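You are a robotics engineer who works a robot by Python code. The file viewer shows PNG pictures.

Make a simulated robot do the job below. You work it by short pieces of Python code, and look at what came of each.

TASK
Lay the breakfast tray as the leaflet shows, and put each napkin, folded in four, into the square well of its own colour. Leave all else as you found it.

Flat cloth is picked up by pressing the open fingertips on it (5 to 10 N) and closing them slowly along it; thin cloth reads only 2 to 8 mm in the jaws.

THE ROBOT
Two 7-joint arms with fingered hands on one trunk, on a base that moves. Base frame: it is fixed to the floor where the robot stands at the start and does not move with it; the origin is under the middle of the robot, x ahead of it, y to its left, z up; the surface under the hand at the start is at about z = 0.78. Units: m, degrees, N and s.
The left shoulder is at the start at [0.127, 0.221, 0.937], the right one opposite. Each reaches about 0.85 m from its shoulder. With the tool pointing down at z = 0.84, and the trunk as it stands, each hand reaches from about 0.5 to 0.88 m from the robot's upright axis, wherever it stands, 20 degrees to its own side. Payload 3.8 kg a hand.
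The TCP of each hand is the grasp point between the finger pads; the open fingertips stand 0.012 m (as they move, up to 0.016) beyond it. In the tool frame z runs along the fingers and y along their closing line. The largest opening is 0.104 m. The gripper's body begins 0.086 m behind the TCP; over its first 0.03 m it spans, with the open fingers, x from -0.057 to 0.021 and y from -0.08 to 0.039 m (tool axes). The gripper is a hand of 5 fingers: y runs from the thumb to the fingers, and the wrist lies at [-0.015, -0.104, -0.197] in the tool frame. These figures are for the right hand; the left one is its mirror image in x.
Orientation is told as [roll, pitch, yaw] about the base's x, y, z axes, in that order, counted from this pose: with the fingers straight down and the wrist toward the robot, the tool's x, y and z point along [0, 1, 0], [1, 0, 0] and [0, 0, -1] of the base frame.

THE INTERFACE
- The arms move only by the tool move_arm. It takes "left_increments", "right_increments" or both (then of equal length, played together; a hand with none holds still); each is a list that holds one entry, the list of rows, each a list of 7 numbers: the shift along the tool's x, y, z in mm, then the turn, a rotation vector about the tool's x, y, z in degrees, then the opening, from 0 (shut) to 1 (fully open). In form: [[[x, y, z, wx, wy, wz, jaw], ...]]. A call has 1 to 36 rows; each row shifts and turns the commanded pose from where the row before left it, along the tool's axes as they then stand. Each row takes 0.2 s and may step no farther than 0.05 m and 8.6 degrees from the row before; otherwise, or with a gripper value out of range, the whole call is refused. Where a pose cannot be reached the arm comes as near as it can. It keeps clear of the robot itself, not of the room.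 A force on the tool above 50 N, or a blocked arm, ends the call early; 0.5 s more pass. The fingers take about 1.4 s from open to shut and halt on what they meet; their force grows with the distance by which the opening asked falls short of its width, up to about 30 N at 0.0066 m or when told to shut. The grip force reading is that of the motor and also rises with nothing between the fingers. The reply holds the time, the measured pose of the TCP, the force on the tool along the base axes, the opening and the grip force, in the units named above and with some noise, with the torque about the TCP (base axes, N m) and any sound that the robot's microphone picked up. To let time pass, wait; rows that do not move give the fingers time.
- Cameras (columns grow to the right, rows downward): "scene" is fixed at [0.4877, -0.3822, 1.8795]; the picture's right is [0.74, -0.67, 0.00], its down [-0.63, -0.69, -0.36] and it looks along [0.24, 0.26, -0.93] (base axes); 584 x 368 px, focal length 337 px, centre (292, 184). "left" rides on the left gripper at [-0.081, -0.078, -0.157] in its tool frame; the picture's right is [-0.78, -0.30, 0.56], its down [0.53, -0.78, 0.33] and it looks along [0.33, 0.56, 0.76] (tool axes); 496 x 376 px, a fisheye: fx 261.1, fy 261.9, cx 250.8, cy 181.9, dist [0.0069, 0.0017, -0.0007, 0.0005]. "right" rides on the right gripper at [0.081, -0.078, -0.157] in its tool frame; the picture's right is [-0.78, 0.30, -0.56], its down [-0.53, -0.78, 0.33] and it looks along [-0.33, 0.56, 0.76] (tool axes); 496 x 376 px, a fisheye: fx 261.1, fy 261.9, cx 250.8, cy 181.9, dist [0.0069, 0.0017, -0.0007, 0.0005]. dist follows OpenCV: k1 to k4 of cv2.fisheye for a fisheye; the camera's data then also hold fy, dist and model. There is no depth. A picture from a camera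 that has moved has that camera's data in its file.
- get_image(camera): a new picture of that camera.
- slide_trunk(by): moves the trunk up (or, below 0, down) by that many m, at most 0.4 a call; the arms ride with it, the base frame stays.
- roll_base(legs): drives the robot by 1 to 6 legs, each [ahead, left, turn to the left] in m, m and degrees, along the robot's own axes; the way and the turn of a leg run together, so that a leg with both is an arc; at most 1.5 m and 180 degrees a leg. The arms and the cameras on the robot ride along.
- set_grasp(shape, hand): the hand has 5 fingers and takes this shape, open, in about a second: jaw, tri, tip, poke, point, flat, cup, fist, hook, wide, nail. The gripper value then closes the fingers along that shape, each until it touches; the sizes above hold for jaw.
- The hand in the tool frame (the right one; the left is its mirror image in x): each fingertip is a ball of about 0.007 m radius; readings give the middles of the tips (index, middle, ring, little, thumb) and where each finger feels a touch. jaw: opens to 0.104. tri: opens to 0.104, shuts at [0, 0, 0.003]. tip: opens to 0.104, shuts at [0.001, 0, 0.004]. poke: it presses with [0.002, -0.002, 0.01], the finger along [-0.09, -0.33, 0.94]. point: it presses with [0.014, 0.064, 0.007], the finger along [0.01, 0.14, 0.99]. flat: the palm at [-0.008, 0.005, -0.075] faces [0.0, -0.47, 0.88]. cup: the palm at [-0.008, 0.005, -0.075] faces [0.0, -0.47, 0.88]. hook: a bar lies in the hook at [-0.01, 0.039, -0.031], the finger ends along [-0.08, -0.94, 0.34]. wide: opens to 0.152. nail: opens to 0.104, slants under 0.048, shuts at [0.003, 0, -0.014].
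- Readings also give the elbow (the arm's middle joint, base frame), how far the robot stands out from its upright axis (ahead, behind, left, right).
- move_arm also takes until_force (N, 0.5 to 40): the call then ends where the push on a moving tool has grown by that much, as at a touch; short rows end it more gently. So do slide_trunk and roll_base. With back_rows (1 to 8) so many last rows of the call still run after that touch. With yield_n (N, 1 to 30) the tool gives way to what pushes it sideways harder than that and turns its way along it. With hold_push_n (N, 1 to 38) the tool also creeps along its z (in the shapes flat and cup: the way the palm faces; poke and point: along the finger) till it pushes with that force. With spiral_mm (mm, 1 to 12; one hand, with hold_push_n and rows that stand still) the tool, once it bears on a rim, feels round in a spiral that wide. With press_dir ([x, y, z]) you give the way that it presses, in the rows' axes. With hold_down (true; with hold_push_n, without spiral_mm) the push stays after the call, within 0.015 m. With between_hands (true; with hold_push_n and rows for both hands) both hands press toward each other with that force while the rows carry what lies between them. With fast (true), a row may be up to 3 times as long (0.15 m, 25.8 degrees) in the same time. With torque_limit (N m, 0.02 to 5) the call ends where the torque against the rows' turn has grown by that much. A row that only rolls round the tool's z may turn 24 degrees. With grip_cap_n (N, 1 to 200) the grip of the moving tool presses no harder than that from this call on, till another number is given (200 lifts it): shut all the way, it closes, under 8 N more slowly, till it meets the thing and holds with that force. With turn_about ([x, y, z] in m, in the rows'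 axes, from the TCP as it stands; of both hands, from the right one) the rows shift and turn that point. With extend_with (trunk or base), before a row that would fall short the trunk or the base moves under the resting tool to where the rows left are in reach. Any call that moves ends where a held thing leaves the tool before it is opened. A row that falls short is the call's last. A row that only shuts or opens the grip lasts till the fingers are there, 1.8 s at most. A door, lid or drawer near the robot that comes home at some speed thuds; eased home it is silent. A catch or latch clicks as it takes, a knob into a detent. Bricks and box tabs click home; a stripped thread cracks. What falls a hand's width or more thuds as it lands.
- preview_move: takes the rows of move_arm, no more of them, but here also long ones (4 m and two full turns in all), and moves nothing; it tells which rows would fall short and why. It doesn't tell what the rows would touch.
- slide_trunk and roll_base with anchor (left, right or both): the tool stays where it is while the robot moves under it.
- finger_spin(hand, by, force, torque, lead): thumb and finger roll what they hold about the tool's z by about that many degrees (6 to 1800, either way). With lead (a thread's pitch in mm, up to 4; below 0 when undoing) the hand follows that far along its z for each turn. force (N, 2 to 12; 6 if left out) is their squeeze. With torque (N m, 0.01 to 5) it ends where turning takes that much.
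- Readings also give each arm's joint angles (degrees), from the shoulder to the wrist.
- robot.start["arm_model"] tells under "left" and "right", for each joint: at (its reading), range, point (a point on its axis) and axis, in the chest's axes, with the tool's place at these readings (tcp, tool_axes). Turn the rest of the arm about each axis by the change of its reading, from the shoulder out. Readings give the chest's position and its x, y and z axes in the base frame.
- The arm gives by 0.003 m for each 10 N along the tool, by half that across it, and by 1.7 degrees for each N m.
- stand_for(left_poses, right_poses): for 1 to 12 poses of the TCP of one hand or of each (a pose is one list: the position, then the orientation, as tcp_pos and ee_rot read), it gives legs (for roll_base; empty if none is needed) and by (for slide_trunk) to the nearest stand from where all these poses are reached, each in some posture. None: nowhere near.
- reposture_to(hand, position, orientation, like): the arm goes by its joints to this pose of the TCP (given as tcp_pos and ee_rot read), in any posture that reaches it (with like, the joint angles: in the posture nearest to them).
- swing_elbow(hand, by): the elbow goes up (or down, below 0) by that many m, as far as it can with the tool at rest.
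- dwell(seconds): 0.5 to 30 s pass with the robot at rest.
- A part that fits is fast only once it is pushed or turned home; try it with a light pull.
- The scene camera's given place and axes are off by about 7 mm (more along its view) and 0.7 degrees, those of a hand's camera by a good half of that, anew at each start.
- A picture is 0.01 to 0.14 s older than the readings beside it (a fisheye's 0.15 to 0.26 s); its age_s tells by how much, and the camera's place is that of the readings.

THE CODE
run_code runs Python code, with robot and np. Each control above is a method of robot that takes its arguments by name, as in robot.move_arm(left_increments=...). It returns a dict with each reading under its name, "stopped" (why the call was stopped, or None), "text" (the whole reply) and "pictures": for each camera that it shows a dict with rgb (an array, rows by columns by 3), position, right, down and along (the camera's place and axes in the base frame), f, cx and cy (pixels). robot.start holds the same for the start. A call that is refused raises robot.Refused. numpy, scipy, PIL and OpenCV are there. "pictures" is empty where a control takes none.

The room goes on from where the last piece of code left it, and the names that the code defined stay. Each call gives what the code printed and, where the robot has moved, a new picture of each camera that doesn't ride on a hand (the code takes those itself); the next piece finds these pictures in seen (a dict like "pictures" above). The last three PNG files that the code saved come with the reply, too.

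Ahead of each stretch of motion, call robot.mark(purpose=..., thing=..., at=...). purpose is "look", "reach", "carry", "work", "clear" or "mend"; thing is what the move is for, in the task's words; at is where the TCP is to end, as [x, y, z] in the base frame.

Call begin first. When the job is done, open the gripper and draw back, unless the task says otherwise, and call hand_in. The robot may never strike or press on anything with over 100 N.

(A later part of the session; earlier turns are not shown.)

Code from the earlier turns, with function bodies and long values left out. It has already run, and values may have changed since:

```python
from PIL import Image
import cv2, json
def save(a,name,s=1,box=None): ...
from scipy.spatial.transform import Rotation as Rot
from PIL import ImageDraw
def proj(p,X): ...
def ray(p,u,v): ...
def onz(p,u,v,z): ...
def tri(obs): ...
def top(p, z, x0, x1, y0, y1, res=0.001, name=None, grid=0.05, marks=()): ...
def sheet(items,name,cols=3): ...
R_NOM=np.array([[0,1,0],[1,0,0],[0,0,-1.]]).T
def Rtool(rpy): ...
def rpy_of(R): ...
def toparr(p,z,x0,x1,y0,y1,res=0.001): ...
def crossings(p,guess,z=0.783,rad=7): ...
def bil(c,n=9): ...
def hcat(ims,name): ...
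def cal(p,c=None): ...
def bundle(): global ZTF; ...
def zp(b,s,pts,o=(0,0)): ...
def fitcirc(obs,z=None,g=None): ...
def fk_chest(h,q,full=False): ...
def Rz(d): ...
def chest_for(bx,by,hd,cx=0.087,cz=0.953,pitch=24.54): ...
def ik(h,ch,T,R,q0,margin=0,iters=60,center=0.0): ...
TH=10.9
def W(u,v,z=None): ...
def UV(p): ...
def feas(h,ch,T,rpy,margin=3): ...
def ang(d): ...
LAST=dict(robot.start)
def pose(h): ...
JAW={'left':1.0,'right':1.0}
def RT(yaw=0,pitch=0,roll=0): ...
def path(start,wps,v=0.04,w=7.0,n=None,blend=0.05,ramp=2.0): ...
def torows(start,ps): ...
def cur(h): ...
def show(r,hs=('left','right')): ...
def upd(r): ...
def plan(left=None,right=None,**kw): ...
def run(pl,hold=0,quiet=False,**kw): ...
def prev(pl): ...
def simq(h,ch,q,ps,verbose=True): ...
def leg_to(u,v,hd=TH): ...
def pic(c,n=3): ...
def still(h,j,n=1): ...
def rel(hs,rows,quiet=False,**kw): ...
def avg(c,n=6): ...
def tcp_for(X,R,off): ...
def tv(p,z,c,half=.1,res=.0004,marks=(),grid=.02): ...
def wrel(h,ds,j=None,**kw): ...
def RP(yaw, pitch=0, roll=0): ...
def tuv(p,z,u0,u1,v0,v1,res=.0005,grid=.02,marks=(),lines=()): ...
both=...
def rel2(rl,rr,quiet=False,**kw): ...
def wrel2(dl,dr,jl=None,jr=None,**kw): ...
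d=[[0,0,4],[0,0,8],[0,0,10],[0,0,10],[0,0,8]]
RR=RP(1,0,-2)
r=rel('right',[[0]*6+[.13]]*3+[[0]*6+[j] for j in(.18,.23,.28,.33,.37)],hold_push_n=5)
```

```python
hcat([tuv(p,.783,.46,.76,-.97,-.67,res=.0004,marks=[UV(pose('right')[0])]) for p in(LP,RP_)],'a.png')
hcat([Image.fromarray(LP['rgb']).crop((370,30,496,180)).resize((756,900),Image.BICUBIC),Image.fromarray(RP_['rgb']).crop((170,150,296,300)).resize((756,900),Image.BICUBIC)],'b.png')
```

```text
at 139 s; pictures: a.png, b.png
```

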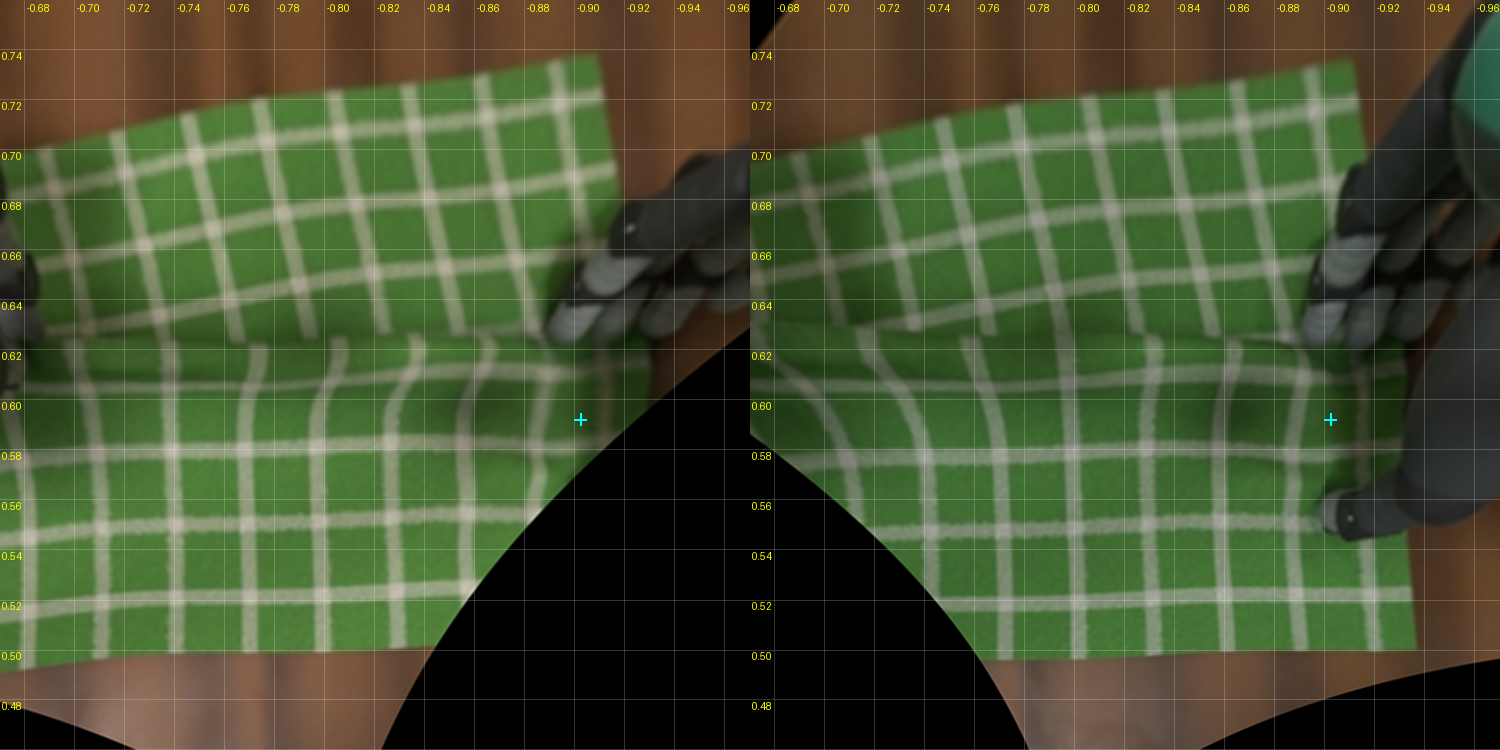

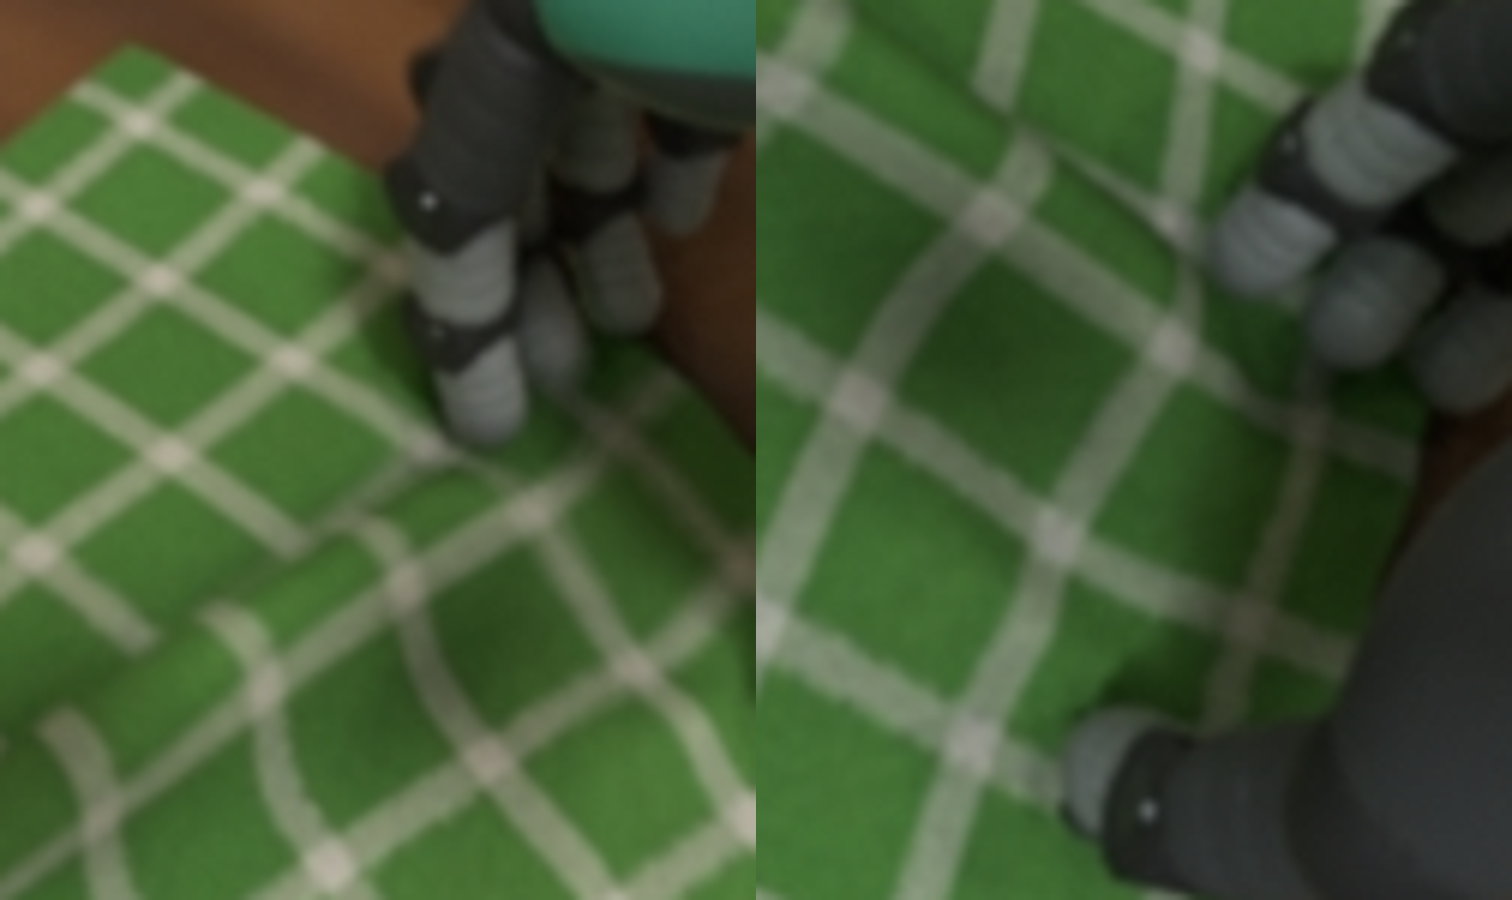

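```python
r=run(plan(right=[(W(.594,-.902,.805),RR,.35),(W(.619,-.898,.806),RR,.25),(W(.619,-.897,.796),RR,.24)],v=.012,blend=.006),quiet=True)
r=rel('right',[[0]*6+[.24]]*3+[[0]*6+[j] for j in(.30,.36,.42,.48,.52)],hold_push_n=5)
print(r['right_fingertips'])
both()
hcat([tuv(p,.783,.44,.78,-.97,-.67,res=.0004,marks=[UV(pose('right')[0])]) for p in(LP,RP_)],'a.png')
```

```text
t 147.9 stopped None
  right [0.7776, -0.7622, 0.7936] uv [ 0.6194 -0.8955] [2.0, -0.1, 12.1] F [-0.9, 0.0, 5.2] gap 0.0788 grip 0.2 q [118.9, 45.7, -89.0, 111.3, -118.1, 76.2, -111.4] elb [0.5762, -1.1227, 0.9668]
  | right_touch: [-, [-0.0169, 0.0503, 0.0119], -, -, -]
  | right joints allow a turn about the tool's z of: [310.0, -40.0]
[[0.0062, 0.0467, 0.0032], [-0.011, 0.05, 0.0039], [-0.028, 0.0466, 0.0007], [-0.042, 0.0441, -0.0128], [0.0003, -0.0467, 0.0031]]
at 150 s; pictures: scene, l.png, a.png
```

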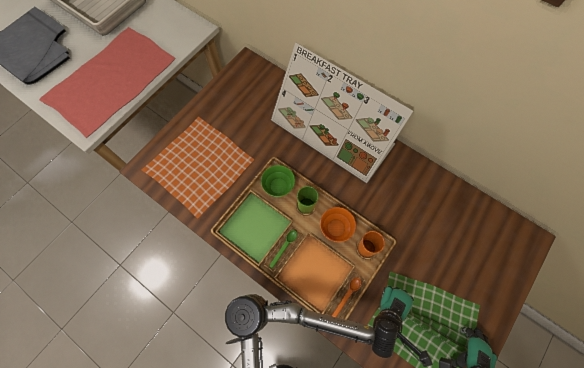

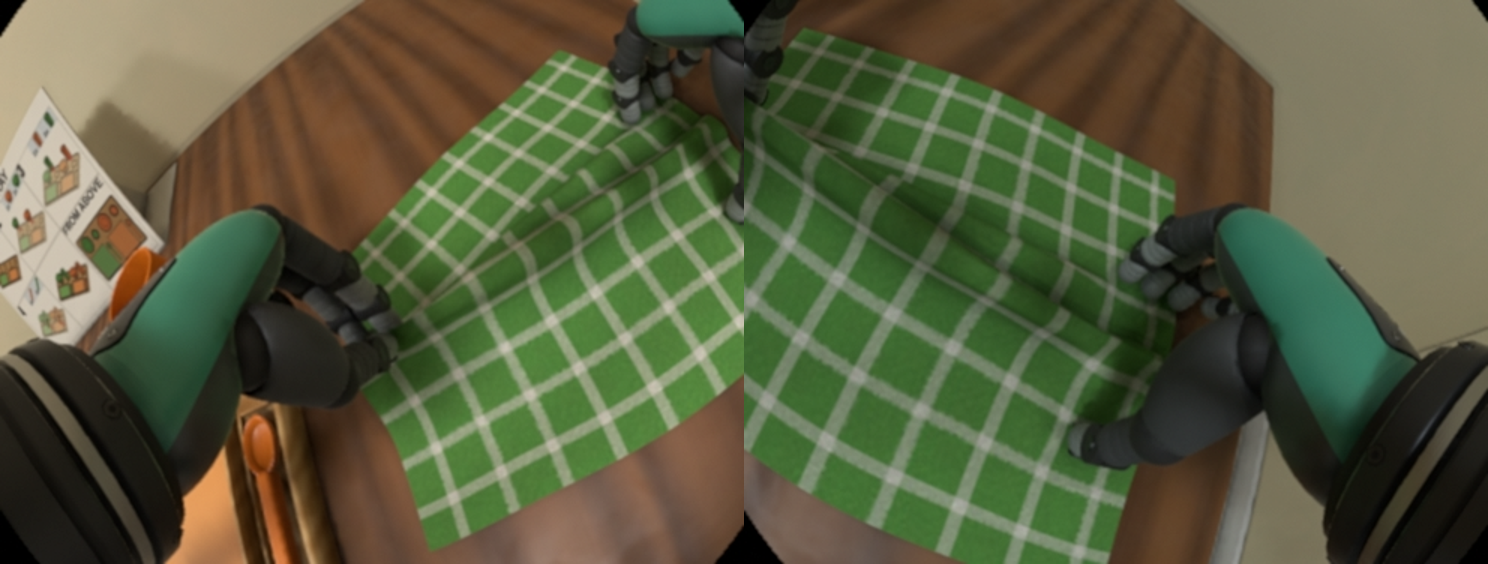

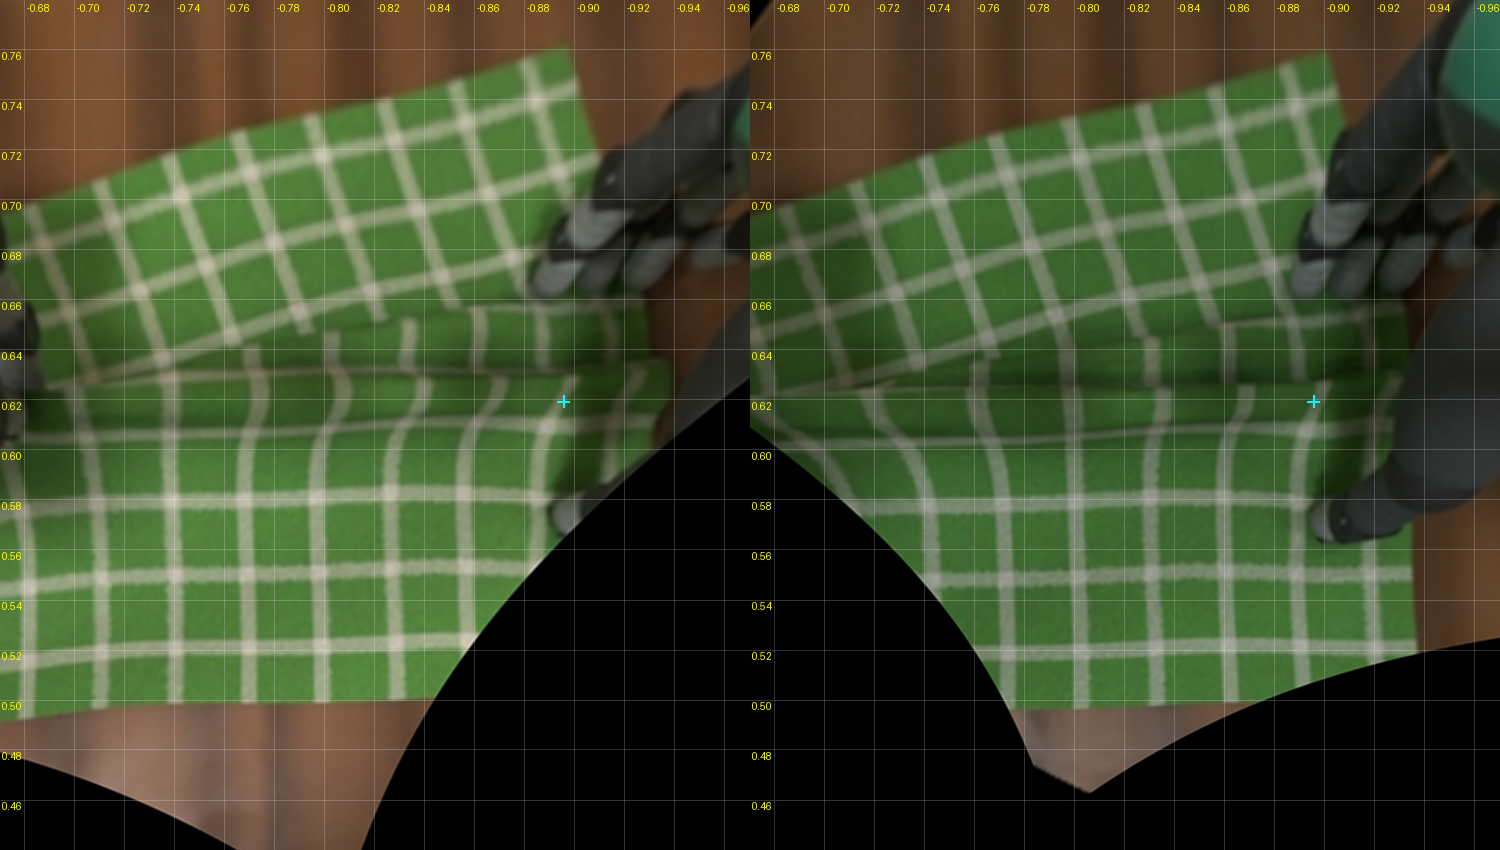

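```python
RR=RP(2,1.2,-1)
r=run(plan(right=[(W(.620,-.897,.812),RR,.50),(W(.622,-.900,.816),RR,.2),(W(.623,-.900,.810),RR,.19),(W(.623,-.900,.796),RR,.19)],v=.012,blend=.006),quiet=True)
r=rel('right',[[0]*6+[.19]]*3,hold_push_n=8)
r=rel('right',[[0]*6+[j] for j in(.16,.13,.10,.07,.04,0,0)],hold_push_n=8,grip_cap_n=12)
print(r['right_fingertips'])
both()
```

```text
t 156.7 stopped stopped in row 1 (right hand): the held thing left the tool; the commanded pose is now the measured one
  right [0.7829, -0.7669, 0.7915] uv [ 0.6238 -0.9011] [1.0, -0.5, 12.8] F [-0.7, 0.1, 0.9] gap 0.0295 grip 0.1 q [118.8, 45.9, -88.9, 110.8, -118.7, 76.2, -112.9] elb [0.578, -1.1195, 0.9692]
  | right joints allow a turn about the tool's z of: [310.0, -40.0]
  | stopped in row 1 (right hand): the held thing left the tool; the commanded pose is now the measured one
t 159.9 stopped None
  right [0.7828, -0.7669, 0.7892] uv [ 0.6237 -0.9011] [1.2, -1.0, 12.6] F [0.8, -0.4, 8.6] gap 0.0091 grip 12.3 q [118.4, 46.2, -89.0, 111.1, -119.4, 75.7, -112.5] elb [0.577, -1.1212, 0.9673]
  | right joints allow a turn about the tool's z of: [310.0, -40.0]
[[0.0061, 0.0103, 0.0029], [-0.0102, 0.0075, 0.0021], [-0.0279, 0.0079, 0.0003], [-0.0428, 0.0096, -0.0117], [0.0014, -0.0029, 0.0003]]
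at 162 s; pictures: scene, l.png
```

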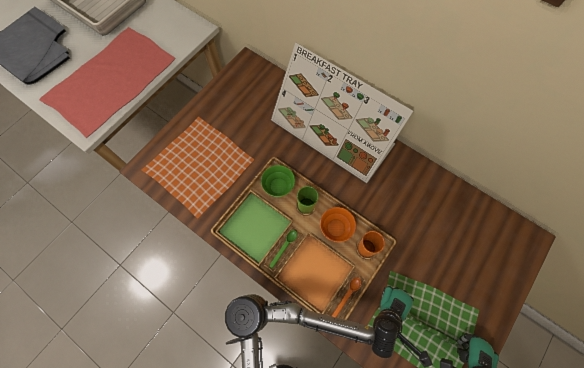

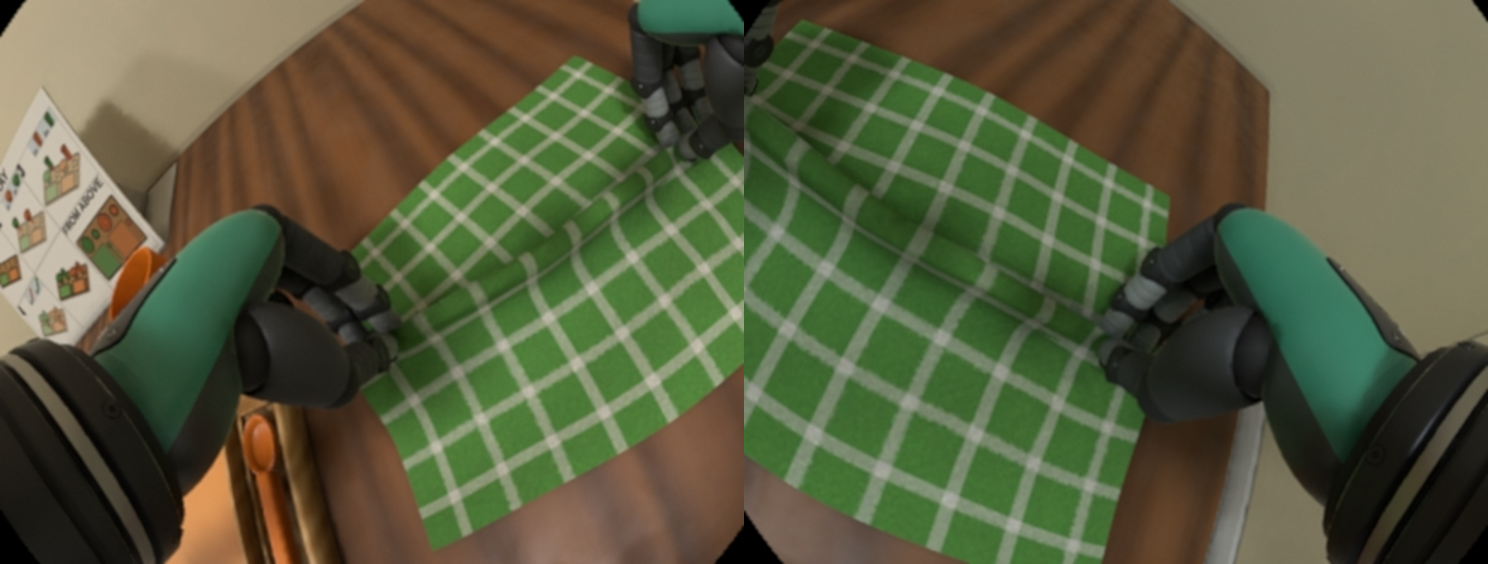

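```python
robot.mark(purpose='work',thing='green napkin',at=list(W(.60,-.903,.95)))
def urel(h,ds,j=None,**kw): return wrel(h,[Rz(TH)@np.array(d,float) for d in ds],j,**kw)
r=urel('right',[[0,0,4],[0,0,7],[-4,0,10],[-7,0,11],[-7,-1,10]])
print(r['right_fingertips'])
both()
```

```text
t 163.9 stopped None
  right [0.7648, -0.7729, 0.8292] uv [ 0.6049 -0.9036] [0.8, -0.6, 12.7] F [-0.1, -0.2, 0.0] gap 0.0075 grip 12.4 q [121.8, 47.3, -85.9, 114.0, -114.8, 80.5, -113.0] elb [0.5727, -1.1281, 0.9791]
  | right joints allow a turn about the tool's z of: [310.0, -40.0]
[[0.0061, 0.0103, 0.0029], [-0.0106, 0.0066, 0.002], [-0.028, 0.0055, 0.0], [-0.0427, 0.0079, -0.0122], [0.0014, -0.0029, 0.0003]]
at 166 s; pictures: scene, l.png
```

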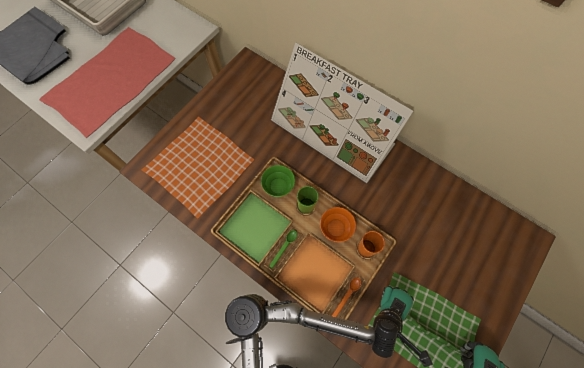

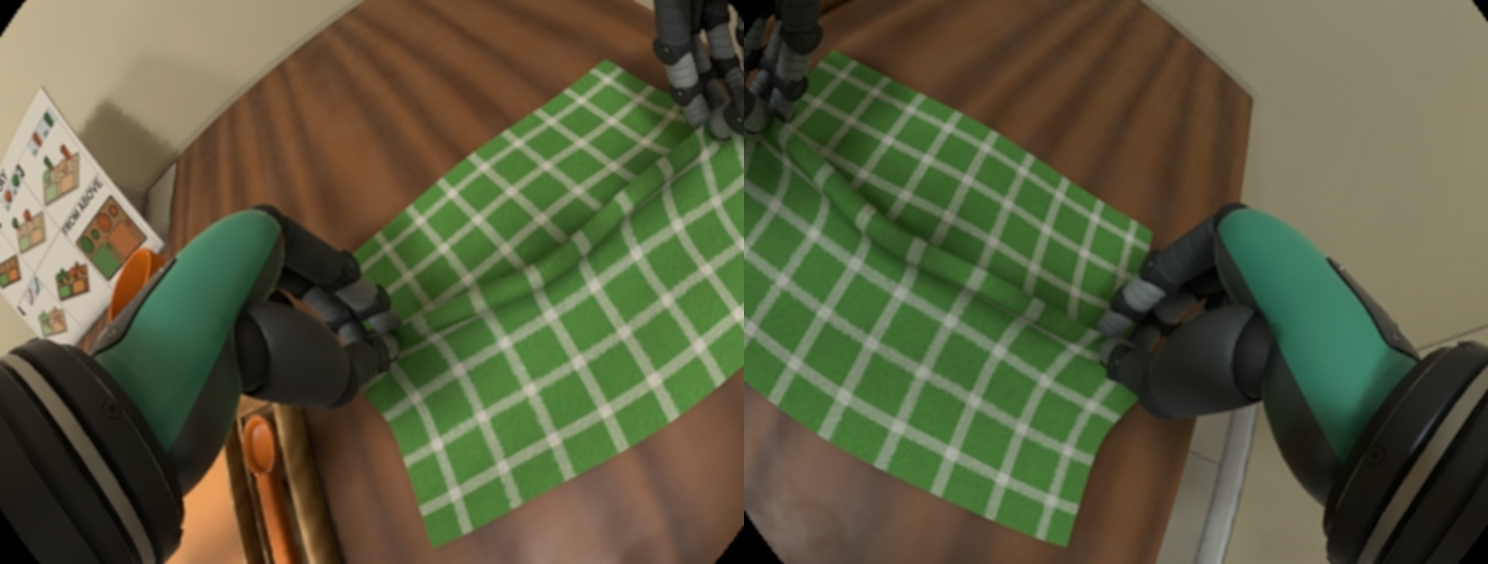

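```python
RL=RP(1,0,3);RR=RP(1,0,-3)
pl=plan(left=[(W(.585,-.686,.89),RL,0),(W(.54,-.686,.935),RL,0)],right=[(W(.585,-.906,.89),RR,0),(W(.54,-.907,.935),RR,0)],v=.016)
def go(pl,hold=0,**kw):
    t=robot.preview_move(**{h+'_increments':[torows(cur(h),ps)] for h,ps in pl.items()})['text']
    if not t.startswith('every row'): print(t); raise Exception('not in reach')
    return run(pl,hold=hold,**kw)
r=go(pl,hold=2)
both()
def vplane(p,u,v0,v1,z0,z1,res=.0005,grid=.02,axis='u'):
    p=cal(p); zs=np.arange(z1,z0,-res); vs=np.arange(v1,v0,-res)
    A=np.full((len(zs),len(vs)),u);B=np.repeat(vs[None],len(zs),0);Z=np.repeat(zs[:,None],len(vs),1)
    X=np.stack([A,B,Z] if axis=='u' else [B,A,Z],-1)@Rz(TH).T
    uv=proj(p,X).astype(np.float32)
    im=Image.fromarray(cv2.remap(p['rgb'],uv[...,0],uv[...,1],cv2.INTER_CUBIC)); d=ImageDraw.Draw(im,'RGBA')
    for g in np.arange(np.ceil(z0/grid)*grid,z1,grid):
        r=(z1-g)/res; d.line([(0,r),(im.width,r)],fill=(255,255,255,50)); d.text((2,r),'%.2f'%g,fill=(255,255,0,255))
    for g in np.arange(np.ceil(v0/grid)*grid,v1,grid):
        c=(v1-g)/res; d.line([(c,0),(c,im.height)],fill=(255,255,255,50)); d.text((c+2,2),'%.2f'%g,fill=(255,255,0,255))
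    return im
hcat([vplane(p,.535,-.98,-.62,.74,.98) for p in(LP,RP_)],'a.png')
```

```text
t 172.7 stopped None
  left [0.6595, -0.5721, 0.936] uv [ 0.5394 -0.6865] [-3.1, 0.1, 11.8] F [0.2, 0.0, -0.4] gap 0.0005 grip 15.9 q [130.0, 49.6, -74.2, 118.9, 79.1, -94.2, 69.3] elb [0.3931, -0.3043, 1.013]
  right [0.7034, -0.7886, 0.9354] uv [ 0.5416 -0.9074] [3.1, 0.1, 12.0] F [0.5, 0.2, 0.2] gap 0.0027 grip 12.3 q [131.1, 49.9, -75.4, 118.8, -100.0, 92.7, -111.8] elb [0.5564, -1.138, 1.0186]
  | left joints allow a turn about the tool's z of: [170.0, -140.0]
  | right joints allow a turn about the tool's z of: [140.0, -50.0]
at 175 s; pictures: scene, l.png, a.png
```

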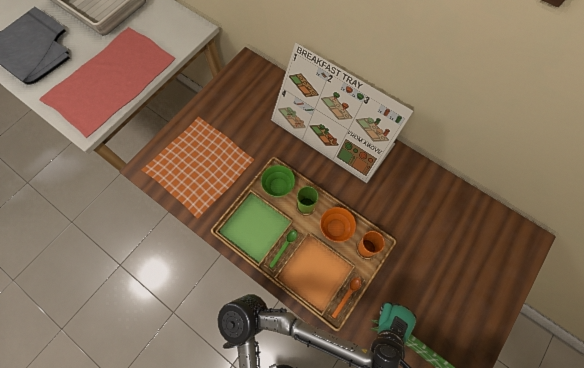

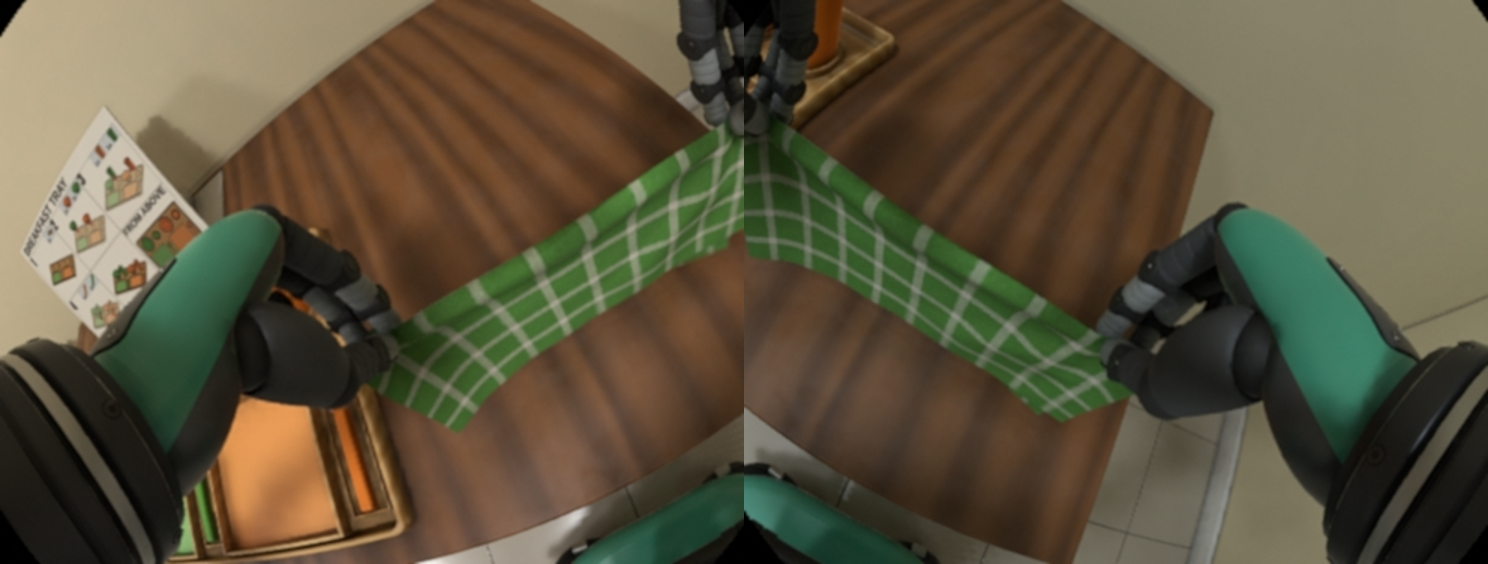

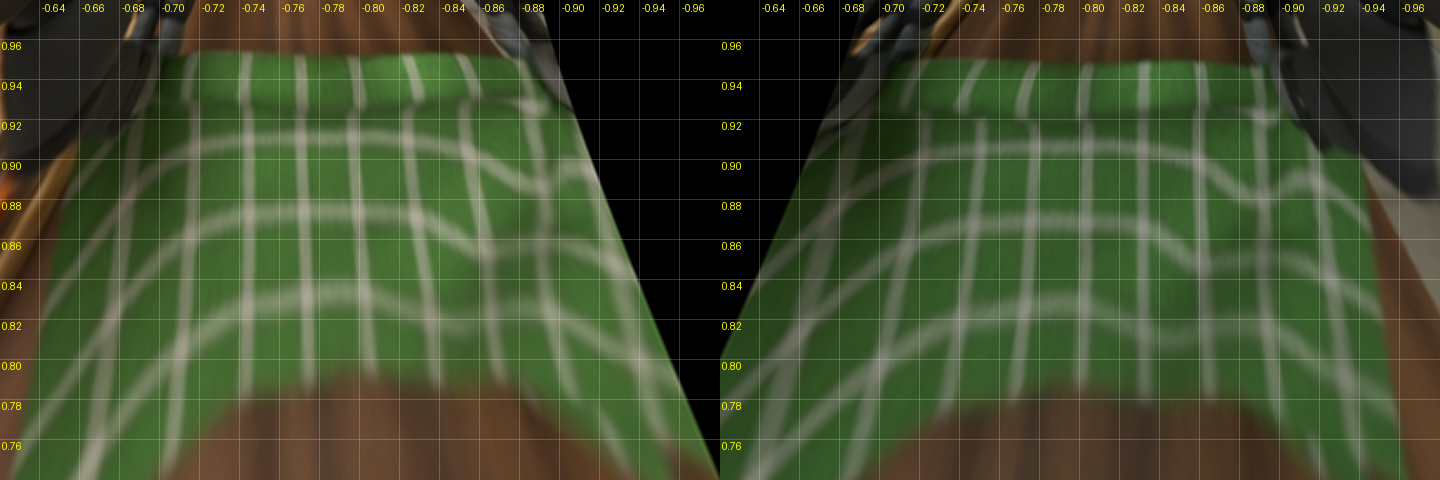

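```python
def lay(vl,vr,prof):
    return plan(left=[(W(u,vl,z),RP(1,p,3),0) for u,z,p in prof],right=[(W(u,vr,z),RP(1,p,-3),0) for u,z,p in prof],v=.013,blend=.015)
pl=lay(-.686,-.907,[(.535,.912,0),(.60,.870,-6),(.685,.812,-15),(.70,.799,-15)])
print(len(pl['left']))
r=go(pl,hold=1)
both()
hcat([tuv(p,.783,.50,.80,-.99,-.61,marks=[UV(pose('left')[0]),UV(pose('right')[0])]) for p in(LP,RP_)],'a.png')
```

```text
20
t 183.5 stopped None
  left [0.8165, -0.541, 0.8006] uv [ 0.6995 -0.6856] [-3.0, 14.6, 11.9] F [0.9, -1.0, -0.4] gap 0.0005 grip 15.8 q [116.9, 29.9, -83.1, 74.1, 76.4, -81.4, 46.4] elb [0.4732, -0.373, 0.9653]
  right [0.8585, -0.7567, 0.7984] uv [ 0.6999 -0.9054] [3.2, 14.7, 11.8] F [-1.0, -0.4, -0.2] gap 0.0027 grip 12.0 q [117.9, 30.3, -85.0, 74.6, -101.9, 79.8, -134.4] elb [0.6071, -1.0434, 0.9688]
  | left joints allow a turn about the tool's z of: [80.0, -70.0]
  | right joints allow a turn about the tool's z of: [70.0, -30.0]
at 184 s; pictures: scene, l.png, a.png
```

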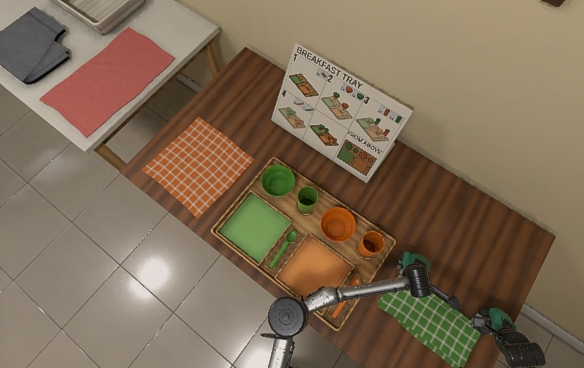

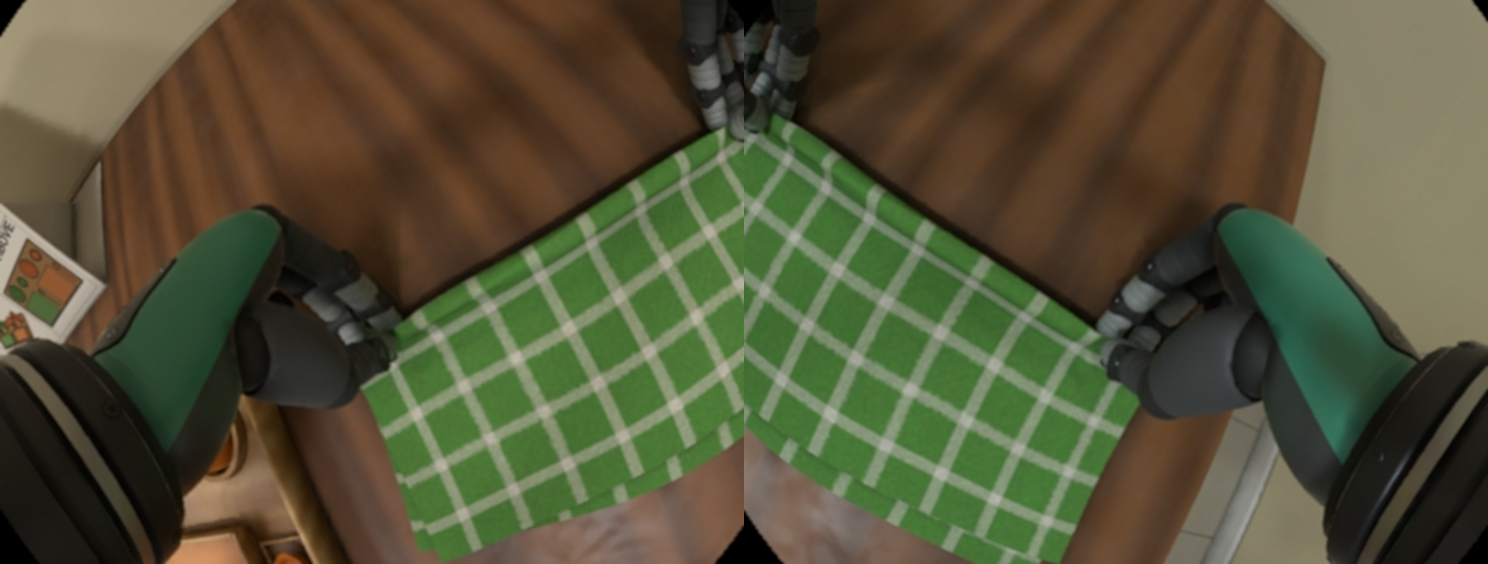

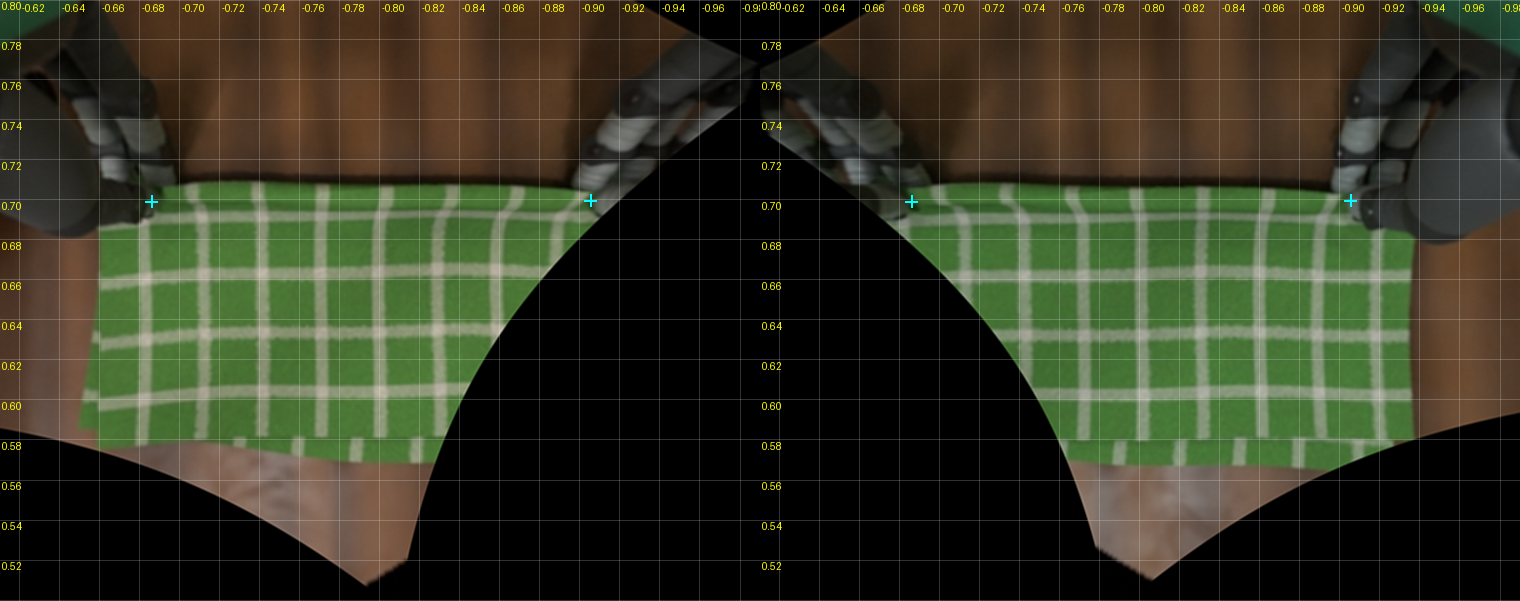

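```python
robot.mark(purpose='clear',thing='green napkin',at=list(W(.72,-.686,.86)))
def two(prof,vl,vr,**kw):
    return plan(left=[(W(u,vl,z),RP(1,p,3),j) for u,z,p,j in prof],right=[(W(u,vr,z),RP(1,p,-3),j) for u,z,p,j in prof],**kw)
Rl=pose('left')[1];Rr=pose('right')[1]
steps=[([1,0,0],.05),([3,0,1],.11),([4,0,1],.17),([5,0,2],.22),([7,0,3],.24),([8,0,6],.24),([5,0,12],.24),([0,0,18],.24),([0,0,14],.24)]
r=rel2([[*(Rl.T@Rz(TH)@np.array(d,float)),0,0,0,j] for d,j in steps],[[*(Rr.T@Rz(TH)@np.array(d,float)),0,0,0,j] for d,j in steps])
print(r['left_fingertips'],r['right_fingertips'])
both()
S2=pic('scene',4)
hcat([tuv(p,.783,.52,.78,-.97,-.63,res=.00045) for p in(LP,RP_)],'a.png')
tuv(S2,.783,.52,.78,-.97,-.63,res=.00045).save('b.png')
```

```text
t 186.1 stopped None
  left [0.8483, -0.5341, 0.8559] uv [ 0.732  -0.6849] [-3.0, 14.6, 11.9] F [0.7, 0.0, 0.4] gap 0.0354 grip 0.0 q [121.8, 21.5, -81.0, 57.2, 78.7, -84.8, 37.4] elb [0.4949, -0.4103, 0.9896]
  right [0.8911, -0.7513, 0.8541] uv [ 0.733  -0.9062] [3.1, 15.1, 11.8] F [-0.7, -0.4, -0.1] gap 0.0357 grip 0.0 q [122.6, 21.7, -82.9, 57.4, -99.1, 83.8, -143.5] elb [0.6099, -1.0038, 0.9971]
  | left joints allow a turn about the tool's z of: [50.0, -50.0]
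  | right joints allow a turn about the tool's z of: [50.0, -20.0]
[[-0.0059, 0.0248, 0.0036], [0.0113, 0.0243, 0.0048], [0.0282, 0.0262, 0.0], [0.043, 0.0279, -0.0116], [0.0007, -0.0266, 0.0033]] [[0.0055, 0.0249, 0.0041], [-0.0113, 0.0261, 0.0044], [-0.0284, 0.0262, -0.0009], [-0.0432, 0.0281, -0.0113], [-0.0002, -0.0261, 0.0025]]
at 186 s; pictures: scene, l.png, a.png, b.png
```

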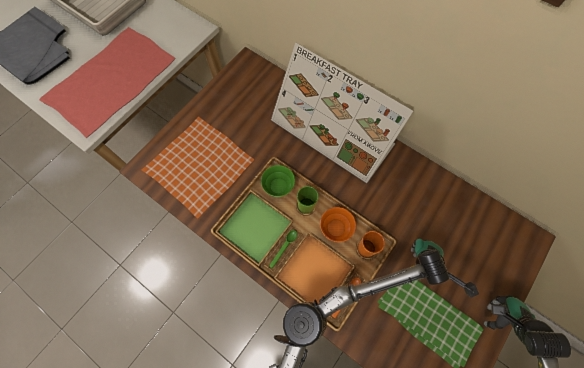

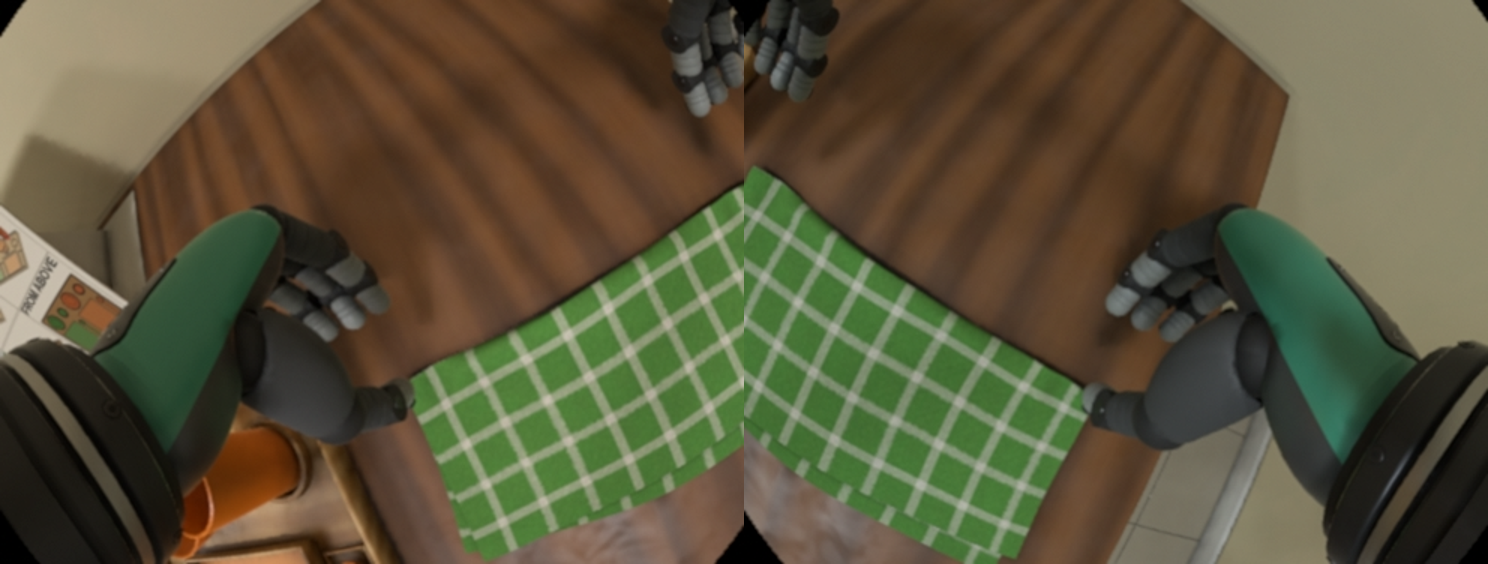

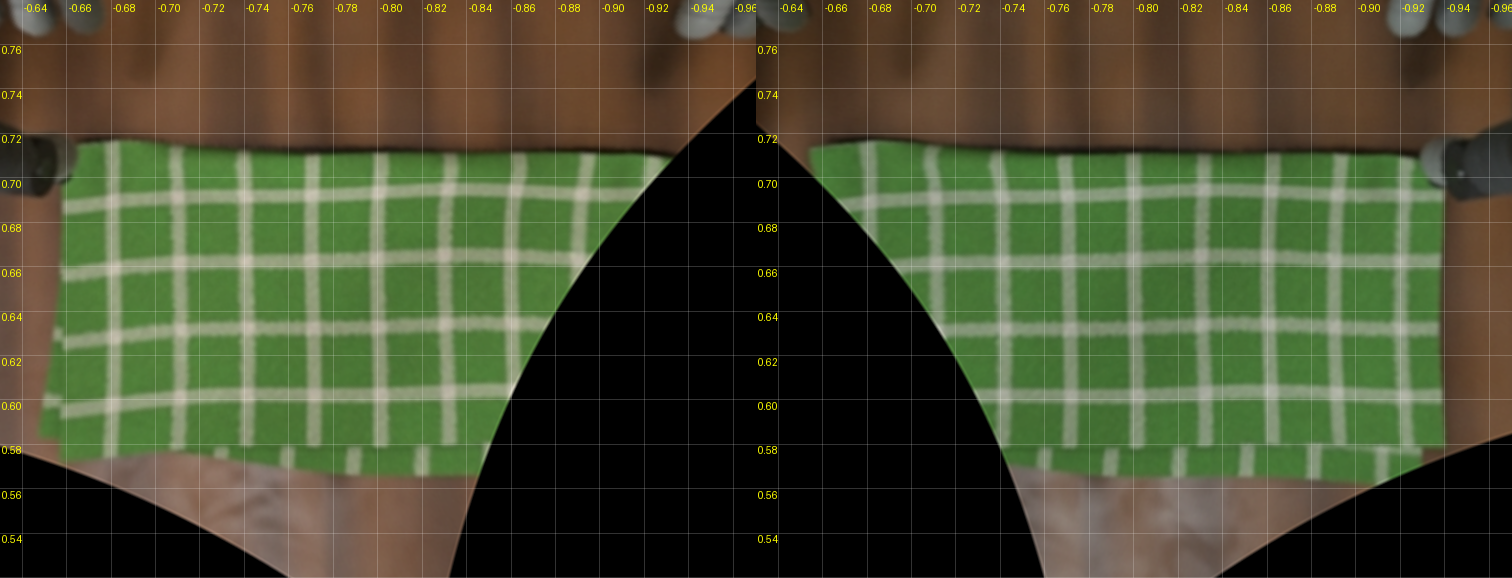

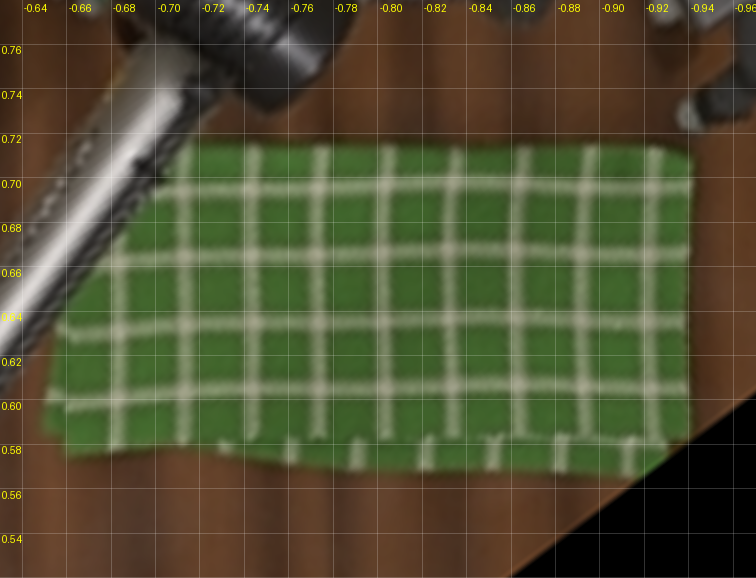

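```python
def opp(uN,uF,v,z,leanN=3,leanF=0,tilt=0,near='left',dv=0):
    """hands facing each other; lean>0: top toward the robot; tilt>0: both tops toward +v"""
    o={}
    for h,yaw in(('left',-90),('right',90)):
        n=h==near; ln=leanN if n else leanF
        R=Rz(TH)@Rot.from_euler('x',-tilt,degrees=True).as_matrix()@Rot.from_euler('y',-ln,degrees=True).as_matrix()@Rz(yaw)@R_NOM
        o[h]=(W(uN if n else uF,v+(dv if n else 0),z),R)
    return o
print((Rz(-TH)@opp(.6,.7,-.8,.8,10,0,10)['left'][1])[:,2])
qflip=np.array([100,55,-70,80,120,-85,-60.])
for near in('left','right'):
    print('near',near)
    ch=chest_for(*LAST['robot x, y, heading'])
    for z in(.793,.94):
        o=opp(.596,.696,-.797,z,near=near)
        for h in o:
            q,e,el=ik(h,ch,*o[h],qflip,2); print(' ',z,h,round(e*1000,1),q.round(),np.round([*UV(el),el[2]],2))
    ch=chest_for(*W(.01,-.25),TH)
    for v,z in((-.13,.93),(-.26,.80)):
        o=opp(.485,.585,v,z,10,8,near=near)
        for h in o:
            q,e,el=ik(h,ch,*o[h],qflip,2); print('  well',z,h,round(e*1000,1),q.round(),np.round([*UV(el),el[2]],2))
```

```text
[ 0.17364818 -0.17101007 -0.96984631]
near left
  0.793 left 0.0 [110.  32. -75.  88. 104. -71. -37.] [ 0.39 -0.45  0.92]
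  0.793 right 0.0 [113.  13. -74.  48. 109. -80. -56.] [ 0.42 -1.06  0.94]
  0.94 left 0.1 [124.  25. -69.  77. 112. -84. -34.] [ 0.4  -0.47  0.99]
  0.94 right 0.2 [131.  -2. -71.  17. 111. -95. -62.] [ 0.41 -0.98  1.03]
  well 0.93 left 0.0 [118.  59. -60. 115. 117. -82. -31.] [0.3  0.21 0.96]
  well 0.93 right 0.2 [126.  11. -72.  73. 104. -75. -27.] [ 0.42 -0.5   1.  ]
  well 0.8 left 0.1 [110.  43. -75. 120.  93. -64. -16.] [0.37 0.15 0.93]
  well 0.8 right 0.0 [110.  37. -74.  97. 101. -68. -35.] [ 0.38 -0.62  0.92]
near right
  0.793 left 0.0 [113.  12. -74.  46. 109. -80. -57.] [ 0.42 -0.54  0.94]
  0.793 right 0.0 [110.  33. -75.  89. 104. -70. -36.] [ 0.4  -1.15  0.92]
  0.94 left 0.9 [132.  -6. -71.  11. 111. -96. -65.] [ 0.4  -0.63  1.03]
  0.94 right 0.1 [124.  26. -69.  77. 112. -84. -34.] [ 0.4  -1.12  0.99]
  well 0.93 left 0.0 [119.  46. -65.  91. 114. -86. -42.] [0.35 0.16 0.97]
  well 0.93 right 0.0 [127.  18. -72.  99. 101. -72.  -8.] [ 0.41 -0.54  1.01]
  well 0.8 left 0.0 [110.  34. -75.  96. 100. -67. -33.] [0.39 0.11 0.93]
  well 0.8 right 0.0 [109.  47. -74. 122.  95. -64. -19.] [ 0.35 -0.67  0.92]
at 186 s; pictures: none, as the robot has not moved
```

```python
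o=opp(.596,.695,-.797,.85,3,0,dv=.002)
robot.mark(purpose='reach',thing='green napkin',at=list(W(.596,-.795,.795)))
pl=plan(left=[(W(.65,-.73,.875),RP(-45,-5,0),.33),(o['left'][0],o['left'][1],.33)],right=[(W(.72,-.93,.92),RP(5,-5,0),.33)],v=.03)
r=go(pl)
tgt=W(.70,-.83,.90)
r=upd(robot.reposture_to(hand='right',position=[float(x) for x in tgt],orientation=[float(x) for x in rpy_of(o['right'][1])],like=[125,10,-72,45,110,-88,-55])); show(r)
both()
```

```text
t 189.7 stopped None
  left [0.7375, -0.6671, 0.8493] uv [ 0.598  -0.7945] [2.7, 0.3, -79.1] F [0.6, -0.8, 0.4] gap 0.0494 grip 0.1 q [109.3, 29.0, -67.6, 84.8, 103.4, -78.3, -35.7] elb [0.4745, -0.3749, 0.9382]
  right [0.8823, -0.7774, 0.9206] uv [ 0.7194 -0.9302] [0.1, 4.8, 16.0] F [-0.2, -0.3, -0.6] gap 0.0491 grip 0.1 q [128.0, 30.8, -82.0, 71.4, -101.9, 82.5, -143.9] elb [0.5962, -1.0495, 1.0193]
  | left joints allow a turn about the tool's z of: [70.0, -210.0]
  | right joints allow a turn about the tool's z of: [80.0, -20.0]
t 195.3 stopped None
  left [0.7364, -0.667, 0.8518] uv [ 0.597  -0.7942] [2.6, 0.3, -79.0] F [0.4, 0.2, 0.3] gap 0.0494 grip 0.1 q [110.8, 29.4, -68.8, 85.0, 104.5, -77.8, -35.5] elb [0.4752, -0.3735, 0.941]
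  right [0.8445, -0.683, 0.8991] uv [ 0.7001 -0.8304] [0.1, -0.1, 100.8] F [-0.5, -0.2, 0.1] gap 0.0491 grip 0.1 q [123.7, 9.9, -75.1, 34.5, 115.0, -89.9, -59.7] elb [0.6063, -0.9428, 1.0047]
at 195 s; pictures: scene, l.png
```

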